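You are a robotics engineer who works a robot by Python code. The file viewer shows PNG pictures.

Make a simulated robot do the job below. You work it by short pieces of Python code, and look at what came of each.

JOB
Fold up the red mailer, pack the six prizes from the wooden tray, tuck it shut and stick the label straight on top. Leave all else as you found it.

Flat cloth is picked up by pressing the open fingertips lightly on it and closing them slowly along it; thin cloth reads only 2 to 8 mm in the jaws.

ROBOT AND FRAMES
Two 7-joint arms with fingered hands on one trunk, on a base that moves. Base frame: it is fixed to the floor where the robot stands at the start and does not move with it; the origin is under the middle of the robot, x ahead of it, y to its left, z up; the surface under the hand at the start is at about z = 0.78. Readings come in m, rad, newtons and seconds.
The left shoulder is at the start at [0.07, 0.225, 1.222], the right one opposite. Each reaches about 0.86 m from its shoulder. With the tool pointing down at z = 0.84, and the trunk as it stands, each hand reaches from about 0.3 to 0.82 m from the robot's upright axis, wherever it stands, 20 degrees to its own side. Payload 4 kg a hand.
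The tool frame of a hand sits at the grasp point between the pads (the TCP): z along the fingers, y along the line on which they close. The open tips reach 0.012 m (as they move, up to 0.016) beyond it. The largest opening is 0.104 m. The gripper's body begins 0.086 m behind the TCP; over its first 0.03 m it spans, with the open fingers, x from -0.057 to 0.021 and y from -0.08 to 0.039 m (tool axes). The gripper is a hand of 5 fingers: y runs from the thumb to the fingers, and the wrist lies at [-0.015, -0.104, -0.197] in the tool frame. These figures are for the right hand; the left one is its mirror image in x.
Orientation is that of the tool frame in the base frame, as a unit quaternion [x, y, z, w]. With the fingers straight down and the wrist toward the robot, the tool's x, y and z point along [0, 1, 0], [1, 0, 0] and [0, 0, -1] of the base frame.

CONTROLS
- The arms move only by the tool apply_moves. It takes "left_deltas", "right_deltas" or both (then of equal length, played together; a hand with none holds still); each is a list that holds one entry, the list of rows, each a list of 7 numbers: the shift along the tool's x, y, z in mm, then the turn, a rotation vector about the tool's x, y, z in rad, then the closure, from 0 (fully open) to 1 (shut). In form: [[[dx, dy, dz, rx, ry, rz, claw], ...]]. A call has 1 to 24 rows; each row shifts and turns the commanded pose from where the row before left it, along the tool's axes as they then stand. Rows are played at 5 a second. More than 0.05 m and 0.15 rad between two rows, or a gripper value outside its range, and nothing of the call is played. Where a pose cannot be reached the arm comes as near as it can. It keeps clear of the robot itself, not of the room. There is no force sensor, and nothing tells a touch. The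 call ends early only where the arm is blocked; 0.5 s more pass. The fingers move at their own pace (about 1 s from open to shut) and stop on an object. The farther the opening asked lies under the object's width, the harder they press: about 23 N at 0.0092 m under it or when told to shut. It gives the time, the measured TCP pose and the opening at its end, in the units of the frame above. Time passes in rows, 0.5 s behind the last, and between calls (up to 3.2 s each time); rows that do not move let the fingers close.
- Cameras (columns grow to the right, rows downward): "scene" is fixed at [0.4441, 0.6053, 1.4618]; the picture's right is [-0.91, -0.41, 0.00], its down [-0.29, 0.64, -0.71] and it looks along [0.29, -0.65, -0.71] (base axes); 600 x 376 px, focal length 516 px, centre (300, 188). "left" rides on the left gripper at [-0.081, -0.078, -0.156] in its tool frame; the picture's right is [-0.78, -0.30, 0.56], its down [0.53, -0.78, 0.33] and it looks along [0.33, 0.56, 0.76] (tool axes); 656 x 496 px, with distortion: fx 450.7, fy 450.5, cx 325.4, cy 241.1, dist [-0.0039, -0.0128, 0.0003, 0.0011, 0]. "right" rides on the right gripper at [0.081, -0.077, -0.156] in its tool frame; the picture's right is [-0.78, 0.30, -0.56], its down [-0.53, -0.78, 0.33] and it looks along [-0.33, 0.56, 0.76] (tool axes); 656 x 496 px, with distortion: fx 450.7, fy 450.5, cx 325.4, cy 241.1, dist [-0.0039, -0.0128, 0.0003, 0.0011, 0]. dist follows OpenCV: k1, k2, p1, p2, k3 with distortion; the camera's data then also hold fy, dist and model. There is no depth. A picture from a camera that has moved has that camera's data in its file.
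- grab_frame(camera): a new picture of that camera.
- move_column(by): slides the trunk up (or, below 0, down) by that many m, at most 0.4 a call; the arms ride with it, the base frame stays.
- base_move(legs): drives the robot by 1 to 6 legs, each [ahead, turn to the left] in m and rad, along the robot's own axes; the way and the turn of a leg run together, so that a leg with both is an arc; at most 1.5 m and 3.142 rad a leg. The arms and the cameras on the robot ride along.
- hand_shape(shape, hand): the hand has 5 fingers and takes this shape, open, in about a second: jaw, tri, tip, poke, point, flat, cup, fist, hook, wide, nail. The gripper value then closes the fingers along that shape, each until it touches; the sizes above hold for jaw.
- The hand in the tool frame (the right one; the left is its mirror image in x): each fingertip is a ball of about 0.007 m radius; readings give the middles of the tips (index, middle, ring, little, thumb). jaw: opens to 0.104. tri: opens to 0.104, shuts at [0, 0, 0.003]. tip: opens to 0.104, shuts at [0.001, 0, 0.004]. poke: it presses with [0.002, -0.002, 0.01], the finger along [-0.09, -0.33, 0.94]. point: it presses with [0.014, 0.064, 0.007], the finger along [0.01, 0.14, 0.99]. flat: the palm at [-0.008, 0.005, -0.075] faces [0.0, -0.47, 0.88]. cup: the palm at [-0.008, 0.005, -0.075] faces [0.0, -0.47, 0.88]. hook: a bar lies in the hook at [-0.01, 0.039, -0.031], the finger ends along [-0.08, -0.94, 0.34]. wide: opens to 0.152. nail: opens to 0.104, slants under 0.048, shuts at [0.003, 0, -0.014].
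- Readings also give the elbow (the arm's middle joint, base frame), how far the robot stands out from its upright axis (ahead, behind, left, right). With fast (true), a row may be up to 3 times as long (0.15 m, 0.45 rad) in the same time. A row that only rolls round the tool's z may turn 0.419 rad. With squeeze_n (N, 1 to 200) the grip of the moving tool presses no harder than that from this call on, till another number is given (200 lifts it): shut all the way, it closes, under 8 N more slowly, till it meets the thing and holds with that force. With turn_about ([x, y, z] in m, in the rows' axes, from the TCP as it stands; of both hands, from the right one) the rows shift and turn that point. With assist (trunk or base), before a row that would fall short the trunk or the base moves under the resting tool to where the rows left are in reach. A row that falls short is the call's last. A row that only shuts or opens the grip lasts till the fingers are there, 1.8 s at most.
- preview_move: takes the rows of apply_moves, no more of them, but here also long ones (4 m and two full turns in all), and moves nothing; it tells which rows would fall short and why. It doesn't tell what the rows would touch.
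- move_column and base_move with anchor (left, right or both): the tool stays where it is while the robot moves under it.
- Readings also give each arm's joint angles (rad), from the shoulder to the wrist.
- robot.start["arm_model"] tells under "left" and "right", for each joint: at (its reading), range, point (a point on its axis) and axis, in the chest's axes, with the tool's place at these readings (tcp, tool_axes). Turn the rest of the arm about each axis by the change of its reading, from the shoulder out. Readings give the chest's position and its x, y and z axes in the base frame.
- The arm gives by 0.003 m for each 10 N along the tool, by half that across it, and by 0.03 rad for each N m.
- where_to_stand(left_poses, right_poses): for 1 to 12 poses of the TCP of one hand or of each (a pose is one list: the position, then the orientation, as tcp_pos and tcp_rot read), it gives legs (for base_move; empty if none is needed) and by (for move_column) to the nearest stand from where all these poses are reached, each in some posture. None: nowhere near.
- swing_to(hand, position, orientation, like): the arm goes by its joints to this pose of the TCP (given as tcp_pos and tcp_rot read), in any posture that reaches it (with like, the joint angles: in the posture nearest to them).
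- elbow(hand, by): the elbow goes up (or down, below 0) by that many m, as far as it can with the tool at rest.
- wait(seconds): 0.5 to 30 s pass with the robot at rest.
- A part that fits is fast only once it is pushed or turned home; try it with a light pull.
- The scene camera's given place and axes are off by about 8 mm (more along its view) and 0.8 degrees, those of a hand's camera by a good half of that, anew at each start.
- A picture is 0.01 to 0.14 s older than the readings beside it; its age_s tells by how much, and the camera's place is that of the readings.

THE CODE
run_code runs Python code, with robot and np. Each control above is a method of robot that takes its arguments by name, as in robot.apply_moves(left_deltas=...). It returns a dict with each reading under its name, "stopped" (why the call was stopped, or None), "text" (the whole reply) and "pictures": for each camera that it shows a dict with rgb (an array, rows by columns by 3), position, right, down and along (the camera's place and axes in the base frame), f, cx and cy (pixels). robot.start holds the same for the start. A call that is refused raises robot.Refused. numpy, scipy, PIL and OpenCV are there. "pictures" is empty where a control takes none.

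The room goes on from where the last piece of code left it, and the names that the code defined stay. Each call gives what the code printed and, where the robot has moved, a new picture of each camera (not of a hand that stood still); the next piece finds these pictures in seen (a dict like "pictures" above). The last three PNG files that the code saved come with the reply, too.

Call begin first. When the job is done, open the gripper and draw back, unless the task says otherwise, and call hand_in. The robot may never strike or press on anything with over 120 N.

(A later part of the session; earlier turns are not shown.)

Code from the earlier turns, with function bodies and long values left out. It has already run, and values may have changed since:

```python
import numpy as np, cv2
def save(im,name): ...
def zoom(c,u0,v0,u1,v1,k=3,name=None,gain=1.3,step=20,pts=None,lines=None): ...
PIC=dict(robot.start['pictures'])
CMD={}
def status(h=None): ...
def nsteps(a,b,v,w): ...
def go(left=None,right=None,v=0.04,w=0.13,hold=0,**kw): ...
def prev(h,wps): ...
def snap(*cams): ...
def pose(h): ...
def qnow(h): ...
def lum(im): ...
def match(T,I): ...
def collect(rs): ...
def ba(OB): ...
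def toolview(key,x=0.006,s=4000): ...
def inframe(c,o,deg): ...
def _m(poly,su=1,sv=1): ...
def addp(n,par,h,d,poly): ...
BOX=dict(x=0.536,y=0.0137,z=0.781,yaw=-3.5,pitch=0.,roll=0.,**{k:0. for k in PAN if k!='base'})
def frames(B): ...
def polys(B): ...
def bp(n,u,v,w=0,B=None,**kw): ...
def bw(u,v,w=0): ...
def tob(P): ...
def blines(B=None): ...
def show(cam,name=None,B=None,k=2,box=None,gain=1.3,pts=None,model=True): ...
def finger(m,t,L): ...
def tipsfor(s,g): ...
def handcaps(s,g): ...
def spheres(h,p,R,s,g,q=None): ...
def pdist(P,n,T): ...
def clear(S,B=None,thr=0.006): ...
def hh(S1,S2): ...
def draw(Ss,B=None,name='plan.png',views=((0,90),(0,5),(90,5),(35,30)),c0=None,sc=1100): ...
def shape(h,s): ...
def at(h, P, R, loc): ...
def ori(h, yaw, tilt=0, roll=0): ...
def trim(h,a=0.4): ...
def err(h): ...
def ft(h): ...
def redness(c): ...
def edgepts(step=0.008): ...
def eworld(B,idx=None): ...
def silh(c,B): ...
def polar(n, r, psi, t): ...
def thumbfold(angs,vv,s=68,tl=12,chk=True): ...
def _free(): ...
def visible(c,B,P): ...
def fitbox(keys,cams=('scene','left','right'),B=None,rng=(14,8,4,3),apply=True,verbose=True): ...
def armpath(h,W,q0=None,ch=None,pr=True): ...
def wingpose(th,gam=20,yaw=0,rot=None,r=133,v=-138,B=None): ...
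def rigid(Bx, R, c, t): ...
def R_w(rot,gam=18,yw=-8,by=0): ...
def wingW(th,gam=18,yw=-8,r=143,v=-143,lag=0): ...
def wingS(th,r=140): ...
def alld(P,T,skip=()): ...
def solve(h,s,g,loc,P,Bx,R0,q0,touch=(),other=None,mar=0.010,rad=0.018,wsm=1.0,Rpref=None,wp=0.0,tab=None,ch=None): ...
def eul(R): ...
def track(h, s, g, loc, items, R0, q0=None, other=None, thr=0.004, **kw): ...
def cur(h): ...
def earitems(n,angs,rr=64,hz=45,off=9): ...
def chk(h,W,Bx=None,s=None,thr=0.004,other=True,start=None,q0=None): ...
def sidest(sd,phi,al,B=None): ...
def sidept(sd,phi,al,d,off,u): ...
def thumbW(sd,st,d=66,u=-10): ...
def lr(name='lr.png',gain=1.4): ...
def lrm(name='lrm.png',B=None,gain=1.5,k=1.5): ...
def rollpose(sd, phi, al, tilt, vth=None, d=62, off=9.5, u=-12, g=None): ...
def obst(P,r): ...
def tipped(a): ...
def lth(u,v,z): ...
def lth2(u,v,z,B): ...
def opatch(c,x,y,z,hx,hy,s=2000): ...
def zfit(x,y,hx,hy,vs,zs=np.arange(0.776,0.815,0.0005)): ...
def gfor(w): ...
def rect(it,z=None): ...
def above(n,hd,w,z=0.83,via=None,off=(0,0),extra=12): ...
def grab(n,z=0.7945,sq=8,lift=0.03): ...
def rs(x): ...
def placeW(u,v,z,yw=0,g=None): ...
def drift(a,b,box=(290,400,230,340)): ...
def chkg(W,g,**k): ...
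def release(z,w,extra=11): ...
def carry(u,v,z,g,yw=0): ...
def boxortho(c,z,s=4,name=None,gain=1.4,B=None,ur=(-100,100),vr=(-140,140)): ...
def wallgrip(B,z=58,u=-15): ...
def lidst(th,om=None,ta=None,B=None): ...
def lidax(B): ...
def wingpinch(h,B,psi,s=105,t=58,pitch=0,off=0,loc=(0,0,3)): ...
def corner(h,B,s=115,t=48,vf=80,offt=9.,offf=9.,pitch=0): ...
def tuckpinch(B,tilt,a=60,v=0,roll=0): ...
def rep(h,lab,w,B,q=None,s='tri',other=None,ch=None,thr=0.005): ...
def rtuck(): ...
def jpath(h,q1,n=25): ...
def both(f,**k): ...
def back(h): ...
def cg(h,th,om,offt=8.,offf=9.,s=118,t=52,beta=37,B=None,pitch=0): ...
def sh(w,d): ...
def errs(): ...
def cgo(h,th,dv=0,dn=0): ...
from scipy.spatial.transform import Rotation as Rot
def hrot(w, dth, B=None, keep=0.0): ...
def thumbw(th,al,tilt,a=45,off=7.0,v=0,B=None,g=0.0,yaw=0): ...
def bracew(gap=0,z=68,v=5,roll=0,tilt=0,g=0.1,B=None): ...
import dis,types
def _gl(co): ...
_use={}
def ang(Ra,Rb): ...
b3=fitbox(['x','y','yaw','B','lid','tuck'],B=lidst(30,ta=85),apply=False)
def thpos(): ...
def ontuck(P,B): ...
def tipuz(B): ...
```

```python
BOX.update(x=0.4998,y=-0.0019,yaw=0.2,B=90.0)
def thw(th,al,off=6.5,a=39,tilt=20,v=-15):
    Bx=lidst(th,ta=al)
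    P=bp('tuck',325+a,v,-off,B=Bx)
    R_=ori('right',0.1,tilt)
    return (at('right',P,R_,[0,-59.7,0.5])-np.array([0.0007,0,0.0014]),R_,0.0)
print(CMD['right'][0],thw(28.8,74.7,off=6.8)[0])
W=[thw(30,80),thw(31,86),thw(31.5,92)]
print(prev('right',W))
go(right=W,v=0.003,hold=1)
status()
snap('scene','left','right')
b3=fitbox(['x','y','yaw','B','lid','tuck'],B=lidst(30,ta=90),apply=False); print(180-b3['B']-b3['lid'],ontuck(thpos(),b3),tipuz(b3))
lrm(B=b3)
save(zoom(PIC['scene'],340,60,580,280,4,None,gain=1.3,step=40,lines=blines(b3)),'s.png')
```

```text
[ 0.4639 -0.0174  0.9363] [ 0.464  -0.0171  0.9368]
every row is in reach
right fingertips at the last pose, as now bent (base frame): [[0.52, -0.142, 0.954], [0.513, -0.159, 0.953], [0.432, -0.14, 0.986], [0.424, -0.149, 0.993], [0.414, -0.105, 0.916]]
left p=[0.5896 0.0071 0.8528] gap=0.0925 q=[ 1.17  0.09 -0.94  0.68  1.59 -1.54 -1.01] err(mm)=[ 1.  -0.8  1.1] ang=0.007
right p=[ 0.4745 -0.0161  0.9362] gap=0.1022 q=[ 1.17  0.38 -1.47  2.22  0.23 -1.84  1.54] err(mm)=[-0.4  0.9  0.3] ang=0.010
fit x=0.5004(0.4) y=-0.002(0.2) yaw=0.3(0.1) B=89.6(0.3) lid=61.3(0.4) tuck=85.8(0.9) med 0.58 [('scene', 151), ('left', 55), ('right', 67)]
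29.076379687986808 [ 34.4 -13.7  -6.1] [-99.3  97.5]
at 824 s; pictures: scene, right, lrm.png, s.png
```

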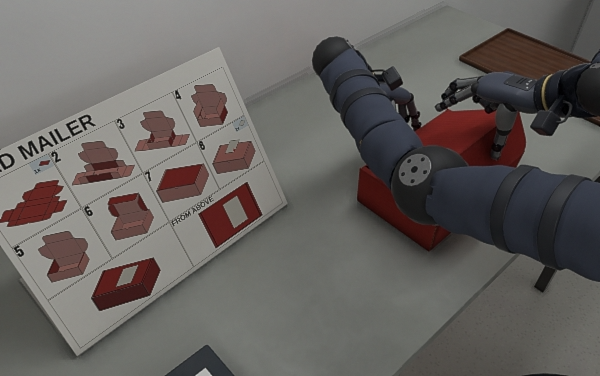

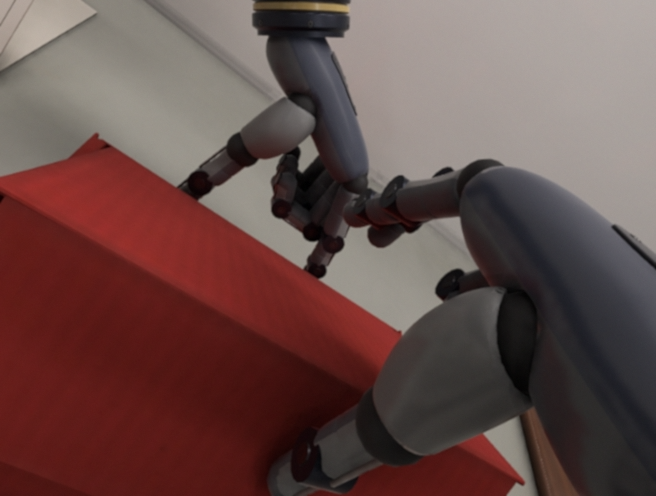

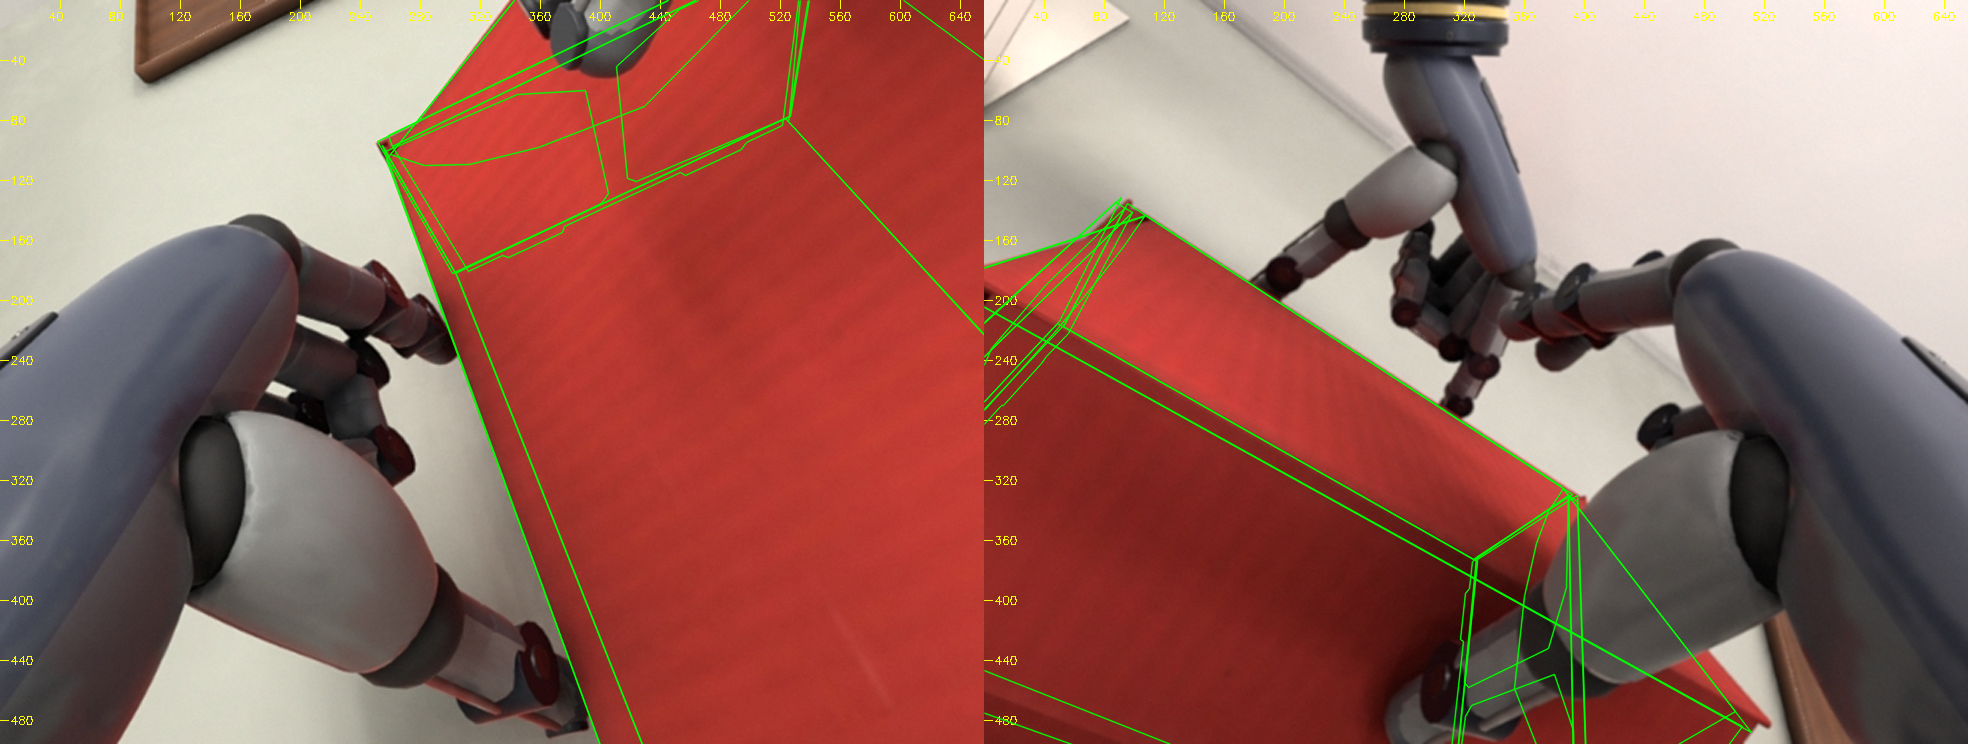

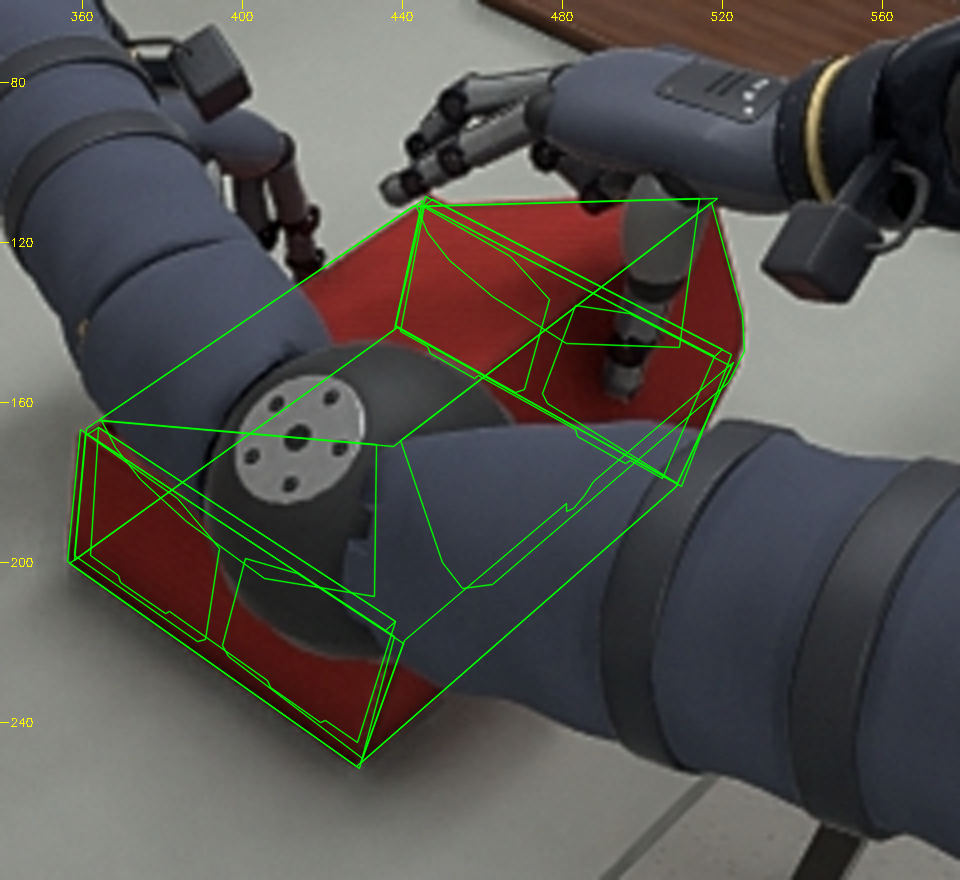

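```python
W=[thw(31.2,97),thw(31,102),thw(31,105)]
print(prev('right',W))
go(right=W,v=0.003,hold=1)
status()
snap('scene','left','right')
b3=fitbox(['x','y','yaw','B','lid','tuck'],B=lidst(30.5,ta=100),apply=False); print(180-b3['B']-b3['lid'],ontuck(thpos(),b3),tipuz(b3))
save(np.hstack([zoom(PIC['right'],0,100,656,496,1.5,None,gain=2,step=40,lines=blines(b3)),zoom(PIC['right'],0,100,656,496,1.5,None,gain=2,step=40)]),'r.png')
save(np.hstack([zoom(PIC['scene'],440,80,560,200,7,None,gain=1.5,step=40,lines=blines(b3)),zoom(PIC['scene'],440,80,560,200,7,None,gain=1.5,step=40)]),'s.png')
```

```text
every row is in reach
right fingertips at the last pose, as now bent (base frame): [[0.527, -0.145, 0.948], [0.52, -0.161, 0.947], [0.438, -0.143, 0.98], [0.431, -0.152, 0.986], [0.42, -0.107, 0.91]]
left p=[0.591  0.007  0.8531] gap=0.0931 q=[ 1.17  0.09 -0.94  0.68  1.59 -1.54 -1.01] err(mm)=[ 2.4 -0.8  1.4] ang=0.009
right p=[ 0.4805 -0.015   0.9322] gap=0.0955 q=[ 1.17  0.39 -1.47  2.2   0.23 -1.82  1.53] err(mm)=[-1.6  2.   2.5] ang=0.009
fit x=0.5002(0.3) y=-0.0031(0.2) yaw=0.3(0.1) B=90.1(0.2) lid=59.6(0.3) tuck=101.9(1.0) med 0.64 [('scene', 154), ('left', 51), ('right', 79)]
30.32947510521341 [ 36.4 -11.3  -6.4] [-80.9  92.2]
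at 826 s; pictures: scene, right, r.png, s.png
```

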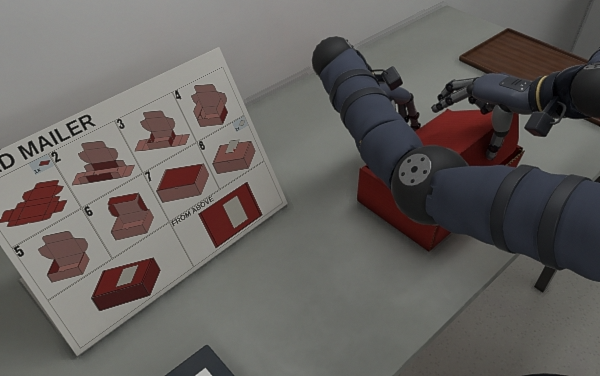

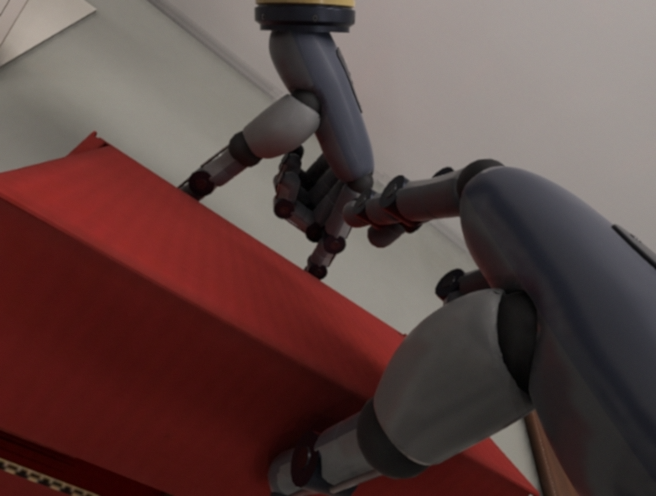

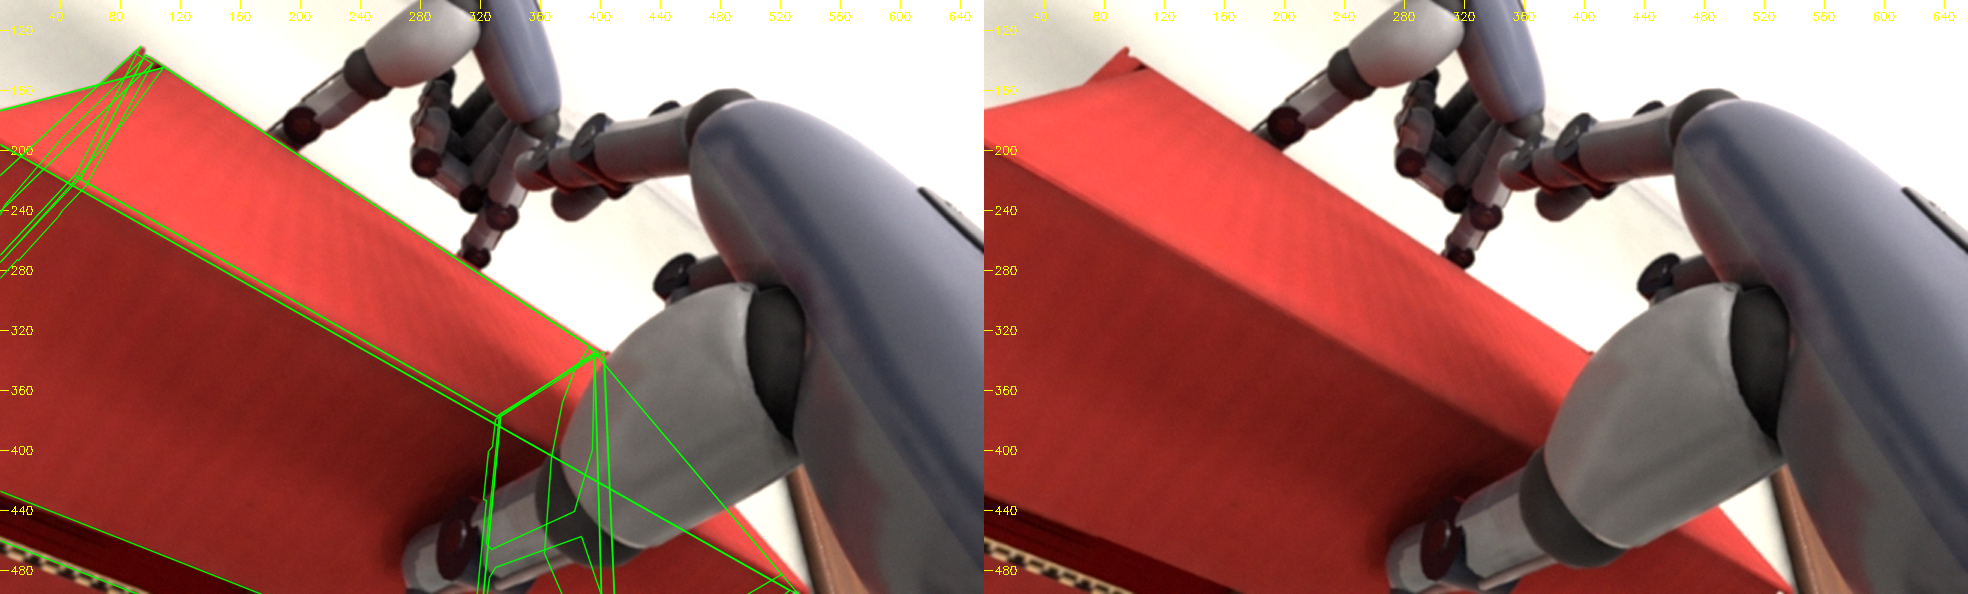

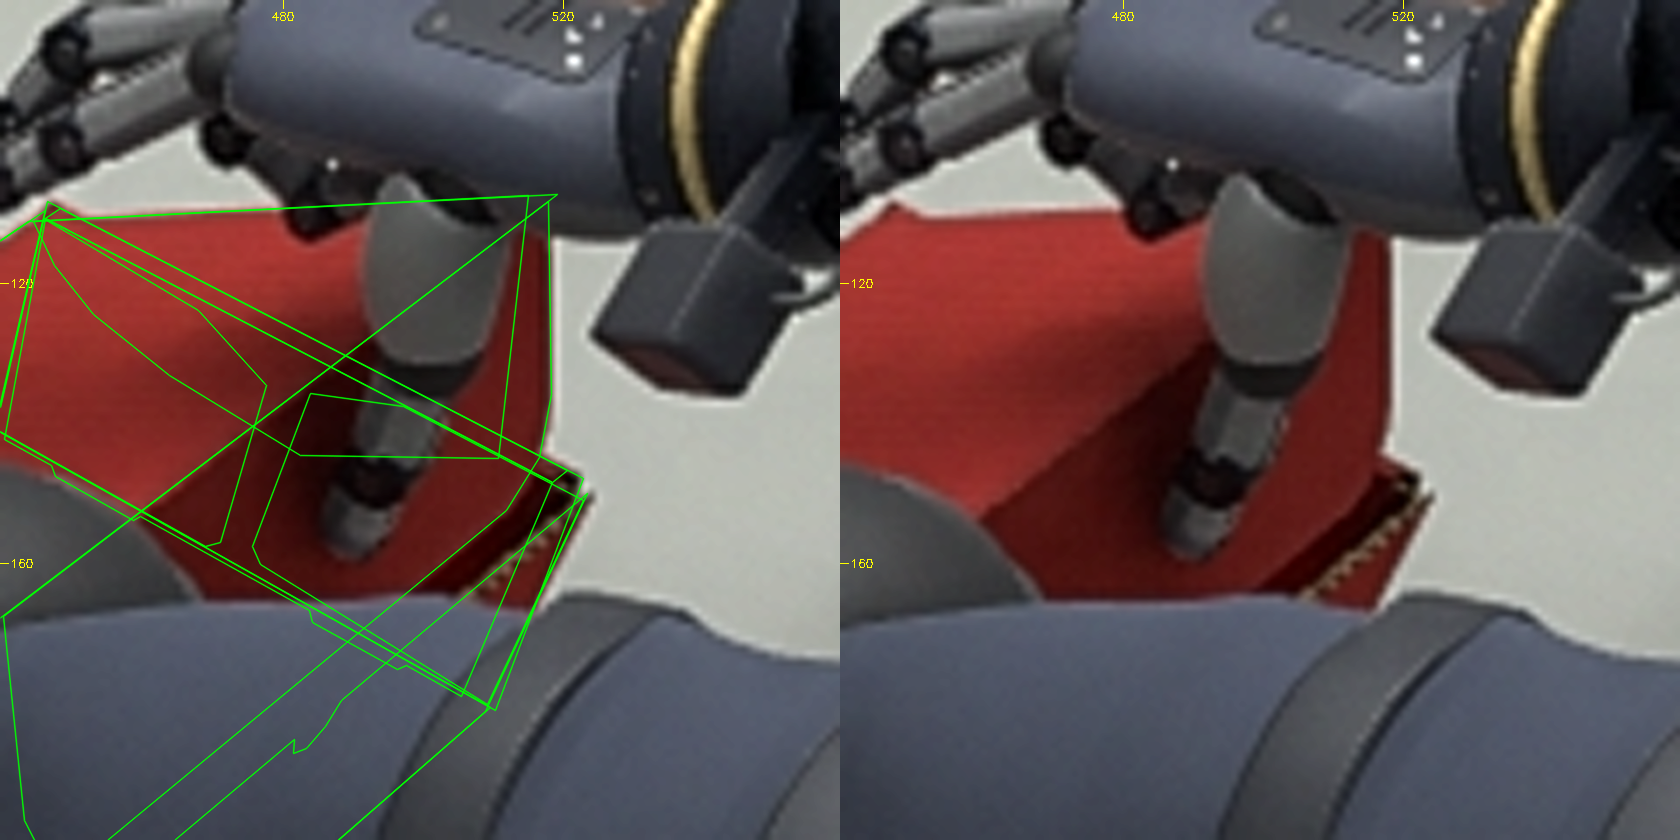

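```python
BOX.update(x=0.5002,y=-0.0025,yaw=0.3,B=90.0)
wr0=(CMD['right'][0].copy(),CMD['right'][1].copy(),0.0)
W=[hrot(wr0,-d_) for d_ in (2,4,6,9,12)]
print(prev('right',W))
for w_,d_ in zip(W,(2,4,6,9,12)): rep('right',d_,w_,lidst(30.3-d_,ta=102),q=qnow('right'),thr=0.012,other=cur('left'))
go(right=W[:3],v=0.004,hold=1)
def look(th,ta):
    status()
    snap('scene','left','right')
    b3=fitbox(['x','y','yaw','B','lid','tuck'],B=lidst(th,ta=ta),apply=False); print(180-b3['B']-b3['lid'],ontuck(thpos(),b3),tipuz(b3))
    save(np.hstack([zoom(PIC['right'],0,100,656,496,1.5,None,gain=2,step=40,lines=blines(b3)),zoom(PIC['right'],0,100,656,496,1.5,None,gain=2,step=40)]),'r.png')
    save(np.hstack([zoom(PIC['scene'],440,80,560,200,7,None,gain=1.5,step=40,lines=blines(b3)),zoom(PIC['scene'],440,80,560,200,7,None,gain=1.5,step=40)]),'s.png')
    return b3
b3=look(24.5,102)
```

```text
every row is in reach
right fingertips at the last pose, as now bent (base frame): [[0.512, -0.138, 0.937], [0.505, -0.155, 0.936], [0.419, -0.134, 0.952], [0.41, -0.143, 0.957], [0.416, -0.106, 0.877]]
r 2 [ 0.48  -0.017  0.926] g0.00 m0.19  [ 1.2  0.4 -1.5  2.2  0.2 -1.8  1.6] [('tuck', 'th', -3), ('lid', 'th', 9)] room 115 (52, 'f1', 'palm')
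r 4 [ 0.478 -0.017  0.923] g0.00 m0.19  [ 1.1  0.4 -1.5  2.2  0.1 -1.8  1.6] [('tuck', 'th', -3), ('lid', 'th', 9)] room 110 (55, 'f1', 'palm')
r 6 [ 0.476 -0.017  0.919] g0.00 m0.18  [ 1.1  0.4 -1.6  2.2  0.  -1.8  1.6] [('tuck', 'th', -3), ('lid', 'th', 9)] room 104 (57, 'f1', 'palm')
r 9 [ 0.473 -0.017  0.913] g0.00 m0.17  [ 1.1  0.4 -1.6  2.2 -0.1 -1.8  1.6] [('tuck', 'th', -3), ('lid', 'th', 9)] room 96 (61, 'f1', 'palm')
r 12 [ 0.47  -0.017  0.907] g0.00 m0.16  [ 1.1  0.4 -1.7  2.2 -0.1 -1.8  1.6] [('tuck', 'th', -3), ('F', 'th', 6), ('lid', 'th', 9)] room 87 (65, 'f1', 'palm')
left p=[0.5912 0.0073 0.8528] gap=0.0912 q=[ 1.17  0.09 -0.94  0.68  1.58 -1.54 -1.01] err(mm)=[ 2.7 -0.6  1.1] ang=0.008
right p=[ 0.4766 -0.0152  0.921 ] gap=0.0933 q=[ 1.15  0.39 -1.58  2.23  0.05 -1.82  1.59] err(mm)=[1.  1.9 2.1] ang=0.010
fit x=0.5006(0.2) y=-0.0035(0.2) yaw=0.2(0.1) B=90.0(0.1) lid=64.9(0.2) tuck=97.5(1.3) med 0.73 [('scene', 137), ('left', 58), ('right', 78)]
25.047814573568814 [ 38.3 -11.1  -1.2] [-86.6  78.7]
at 830 s; pictures: scene, right, left, r.png, s.png
```

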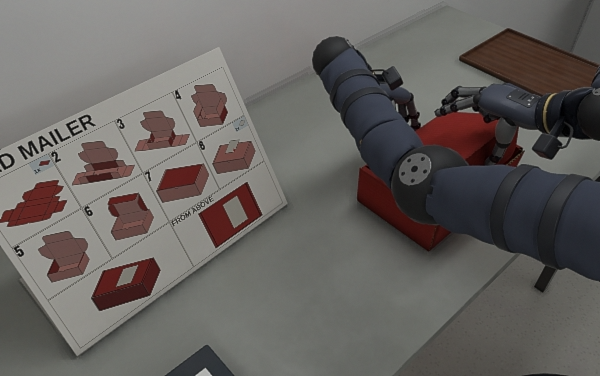

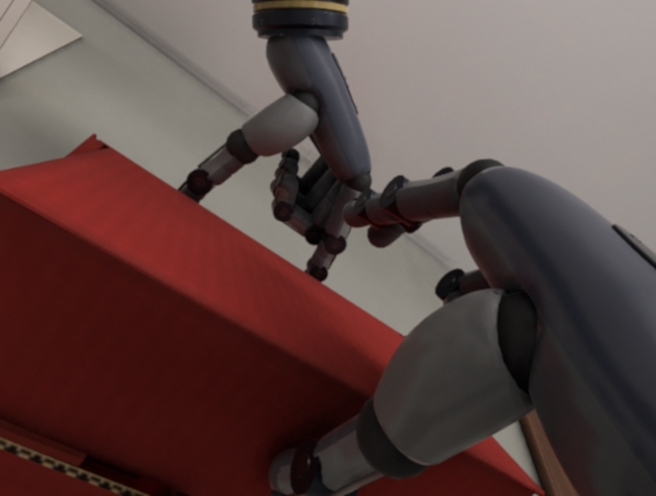

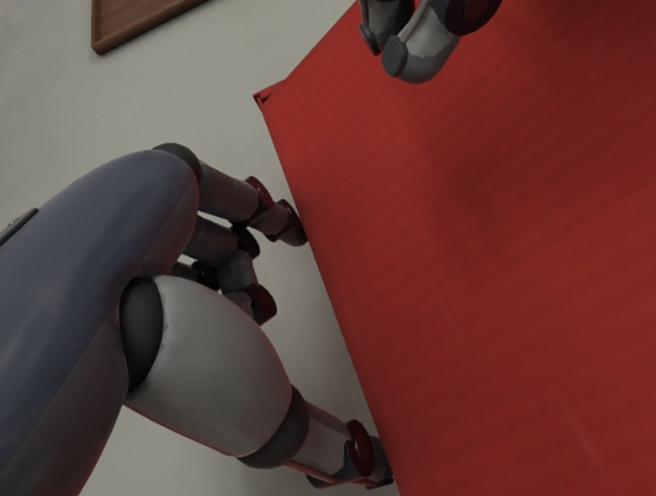

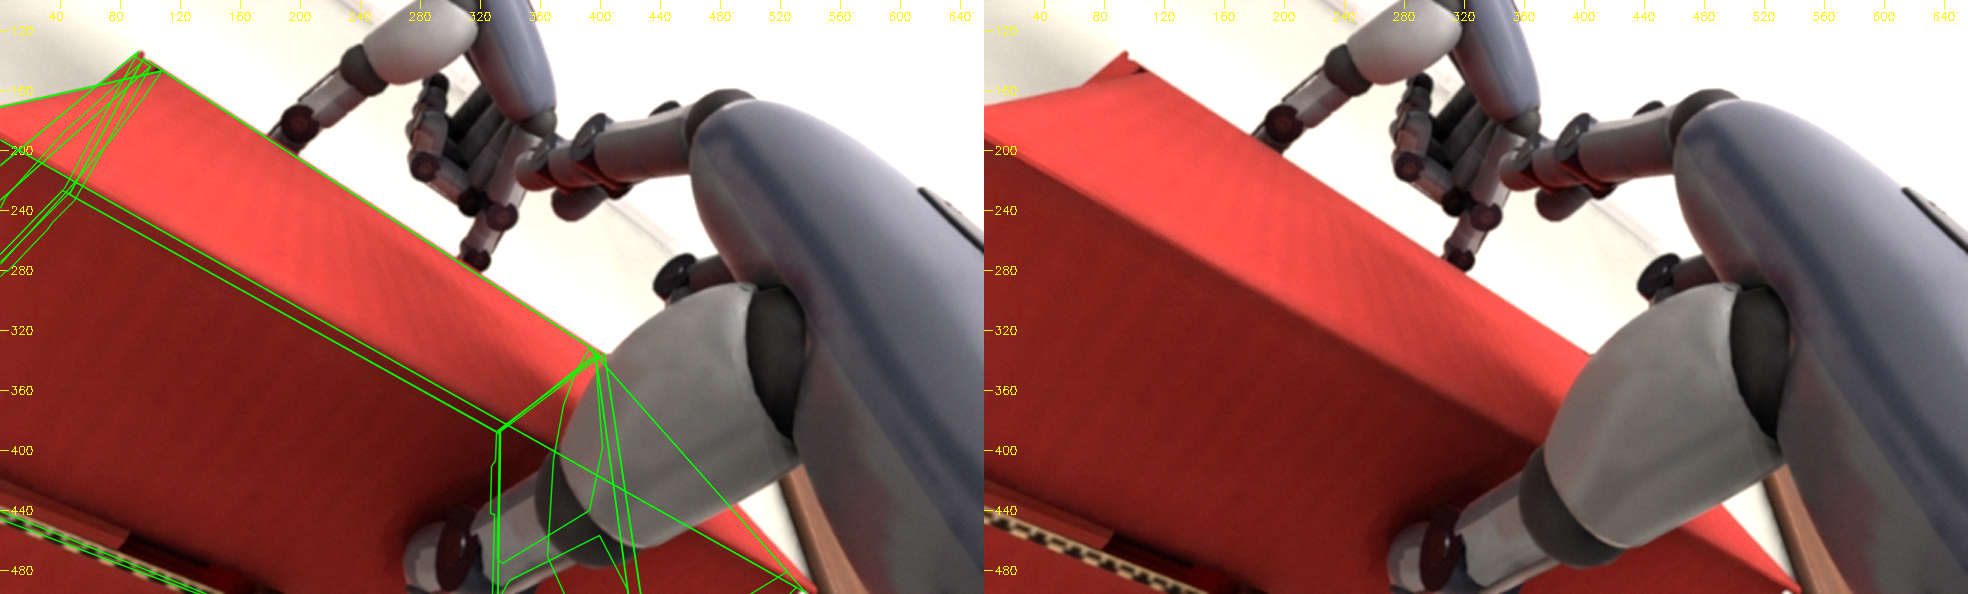

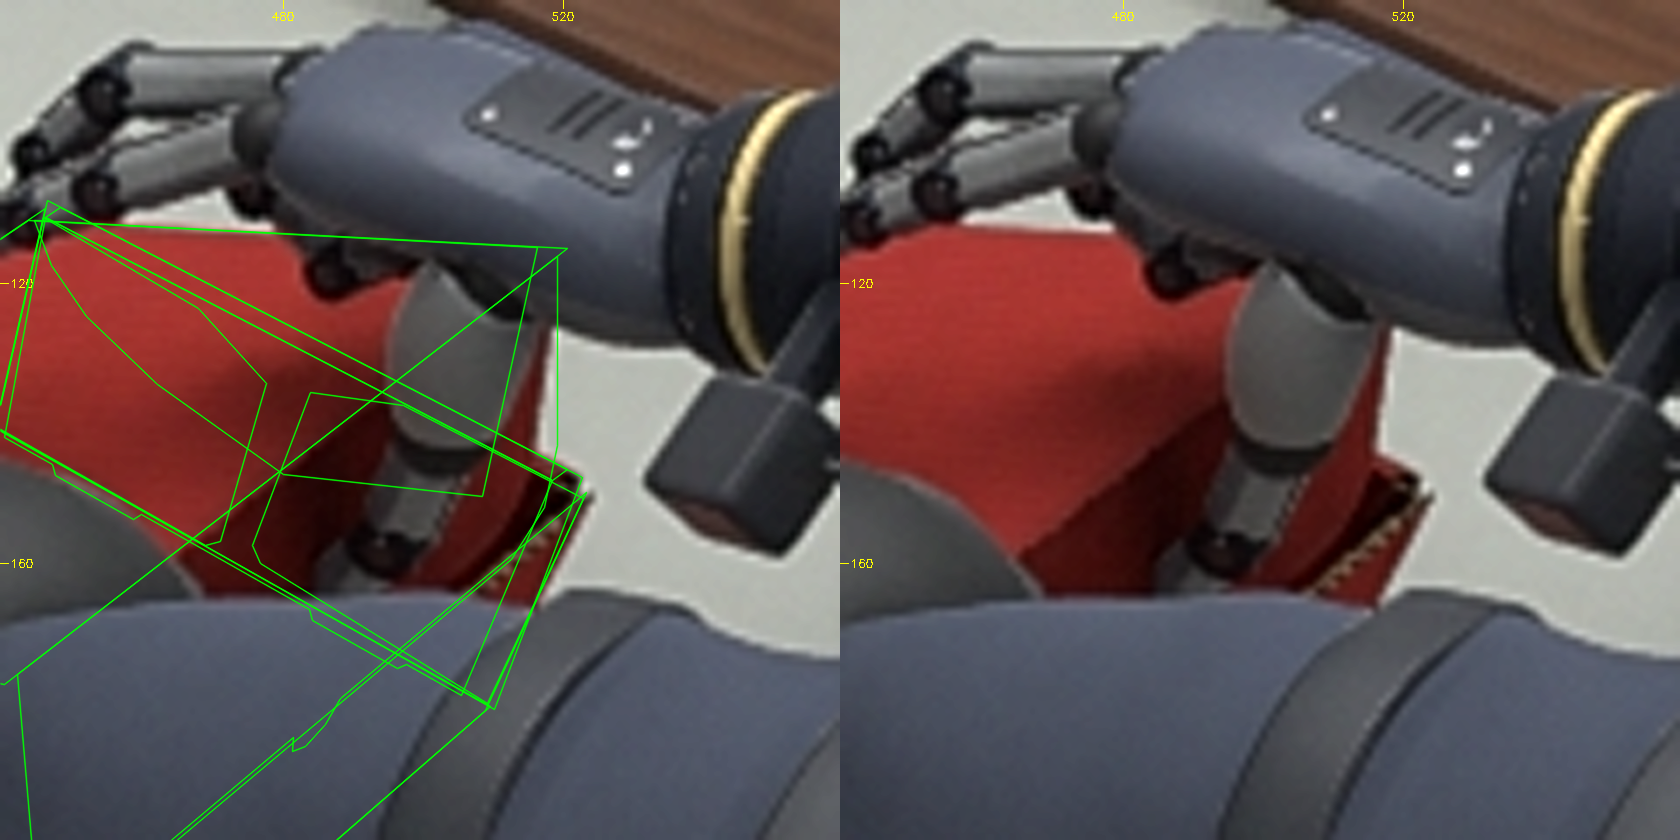

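```python
W=[sh(hrot(wr0,-9),[-0.001,0,0]),sh(hrot(wr0,-12),[-0.002,0,0])]
go(right=W,v=0.004,hold=1)
b3=look(18.5,102)
```

```text
left p=[0.5912 0.0074 0.8527] gap=0.0934 q=[ 1.17  0.09 -0.94  0.68  1.58 -1.54 -1.01] err(mm)=[ 2.6 -0.4  1. ] ang=0.008
right p=[ 0.4683 -0.0148  0.9079] gap=0.0922 q=[ 1.11  0.39 -1.68  2.24 -0.13 -1.85  1.64] err(mm)=[-0.1  2.3  0.5] ang=0.011
fit x=0.5007(0.4) y=-0.0033(0.1) yaw=0.3(0.1) B=90.2(0.3) lid=69.7(0.3) tuck=89.8(0.9) med 0.62 [('scene', 114), ('left', 61), ('right', 74)]
20.14512479592372 [42.3 -9.9  3.3] [-95.5  67.1]
at 834 s; pictures: scene, right, left, r.png, s.png
```

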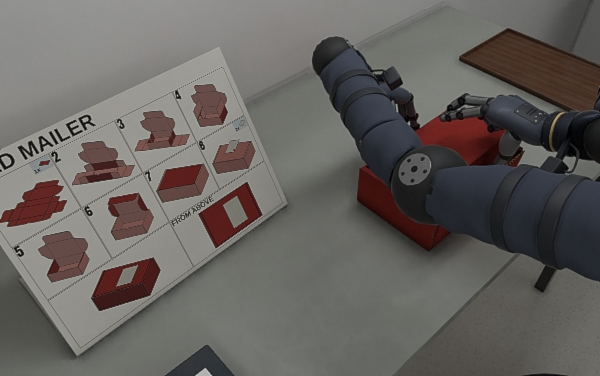

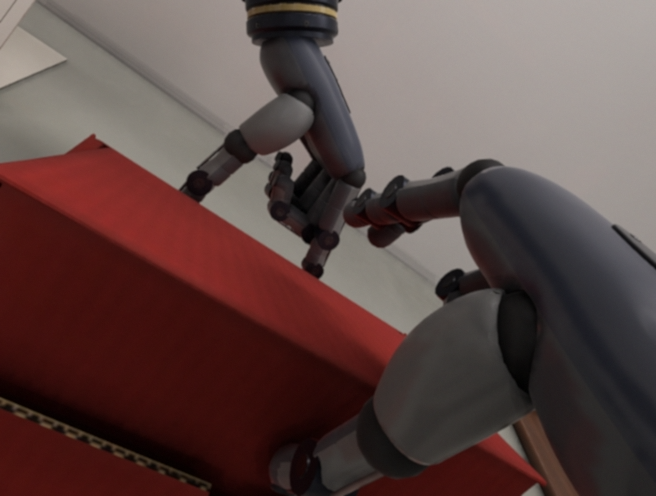

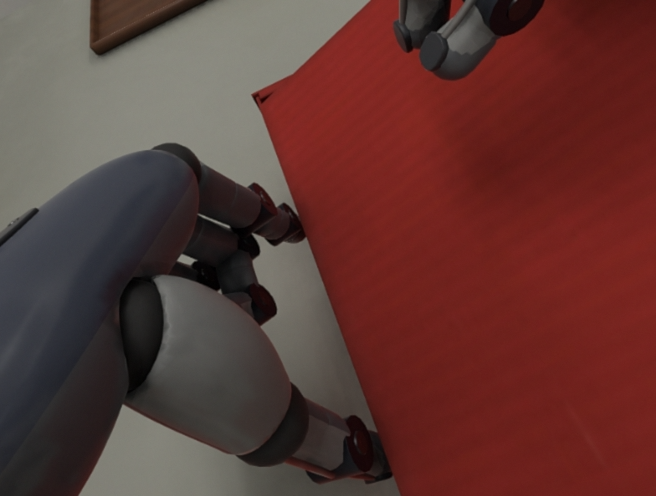

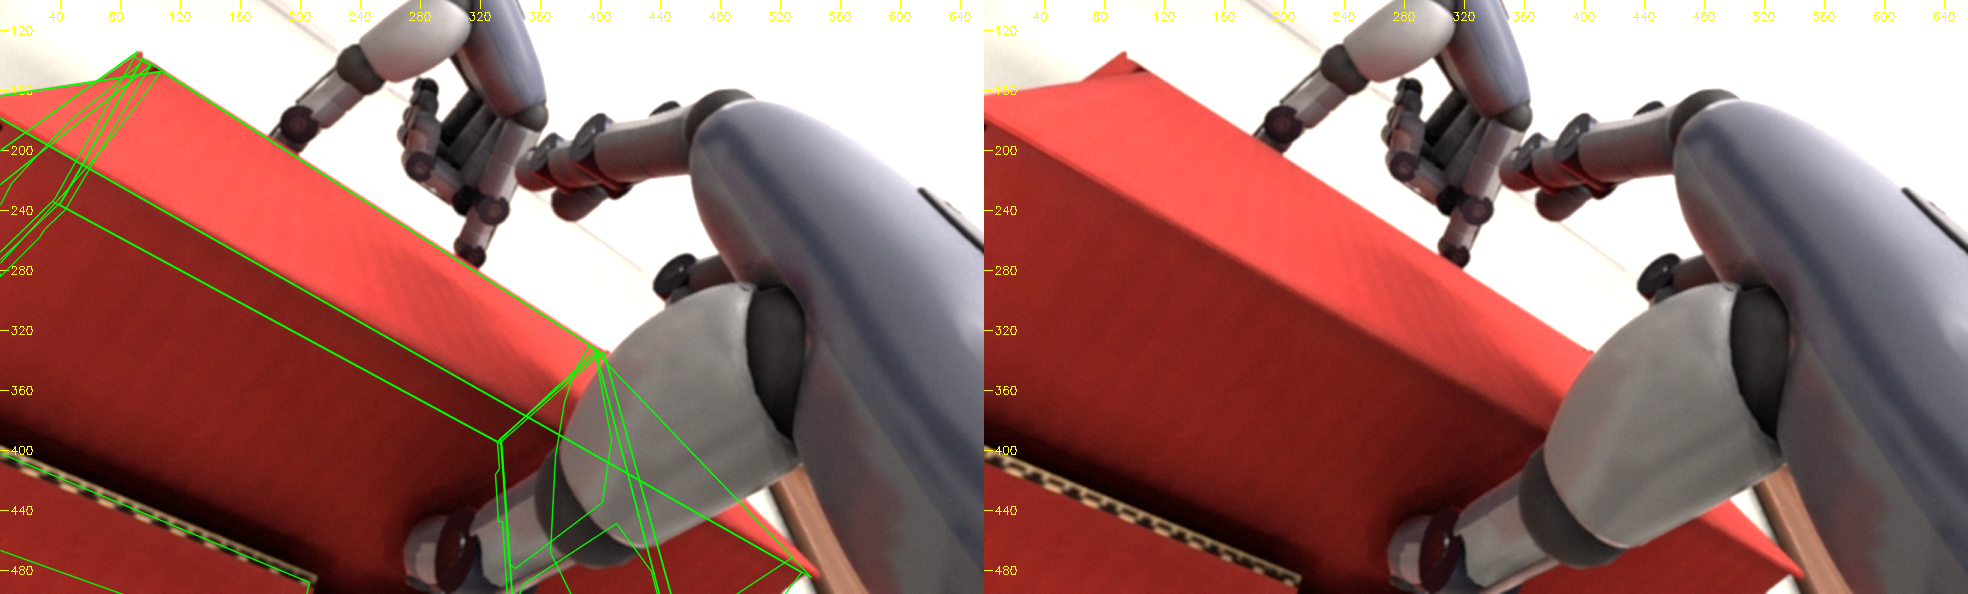

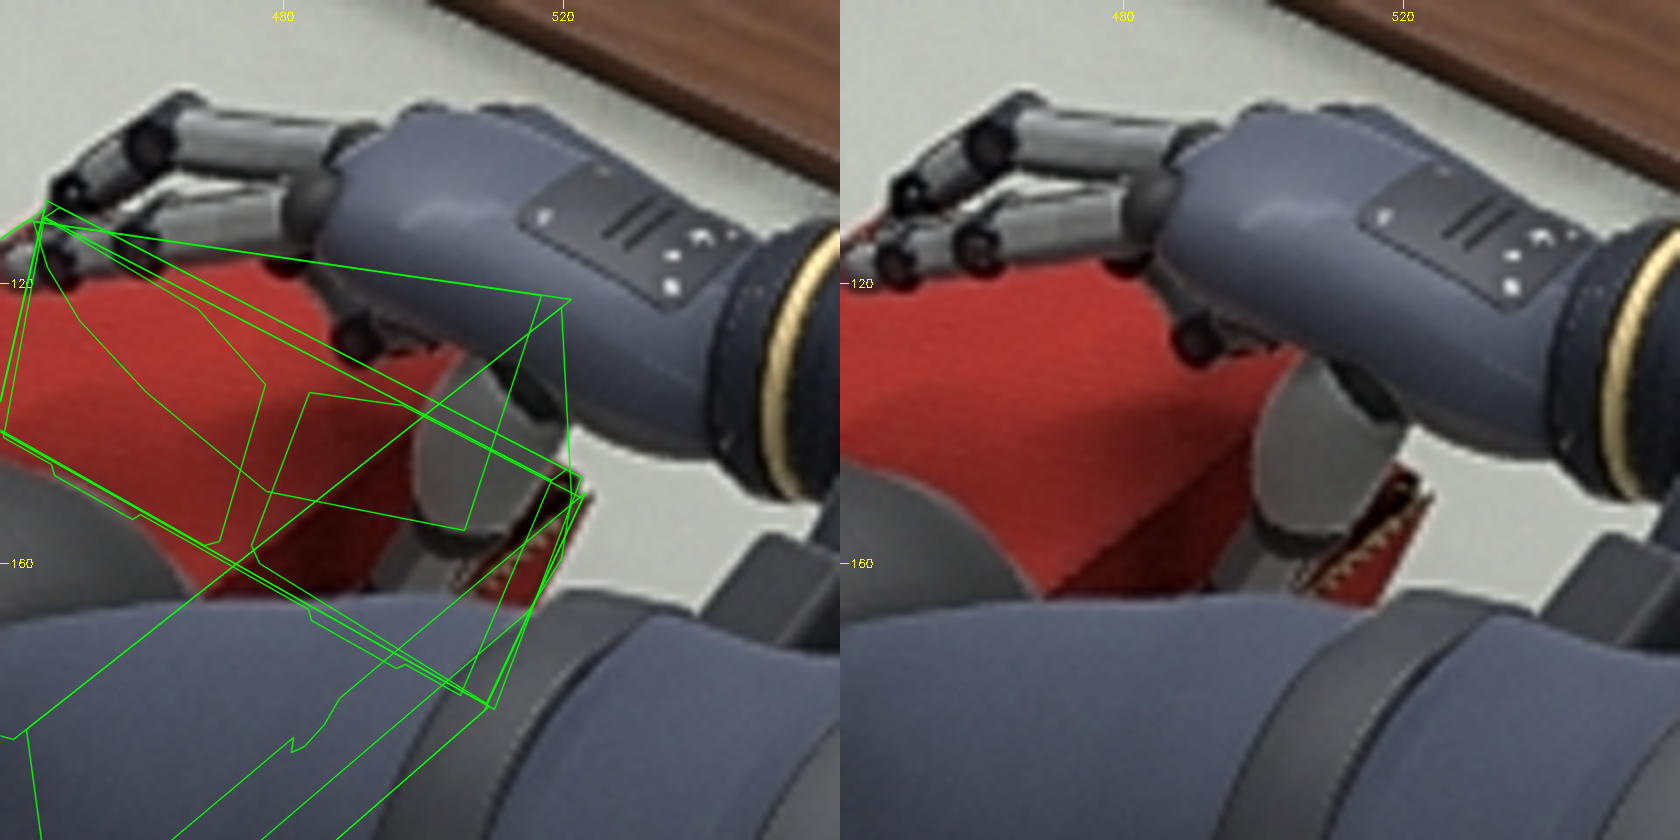

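```python
c0=(CMD['right'][0].copy(),CMD['right'][1].copy(),0.0)
W=[sh(c0,[-0.006,0,0.001]),sh(c0,[-0.016,0,0.005])]
print(prev('right',W))
go(right=W,v=0.002,hold=2)
b3=look(20,96)
```

```text
every row is in reach
right fingertips at the last pose, as now bent (base frame): [[0.495, -0.131, 0.942], [0.488, -0.147, 0.941], [0.402, -0.127, 0.957], [0.393, -0.135, 0.962], [0.4, -0.099, 0.883]]
left p=[0.5903 0.0062 0.8521] gap=0.0936 q=[ 1.17  0.1  -0.94  0.69  1.58 -1.54 -1.01] err(mm)=[ 1.7 -1.7  0.4] ang=0.008
right p=[ 0.4535 -0.015   0.9128] gap=0.1022 q=[ 1.12  0.37 -1.7   2.28 -0.14 -1.91  1.65] err(mm)=[1.1 2.1 0.4] ang=0.010
fit x=0.4983(0.4) y=-0.0039(0.1) yaw=0.4(0.1) B=90.2(0.3) lid=69.7(0.3) tuck=89.5(1.8) med 0.64 [('scene', 125), ('left', 62), ('right', 82)]
20.11960912978644 [ 45.7 -11.2 -10.5] [-95.8  67.2]
at 839 s; pictures: scene, right, r.png, s.png
```

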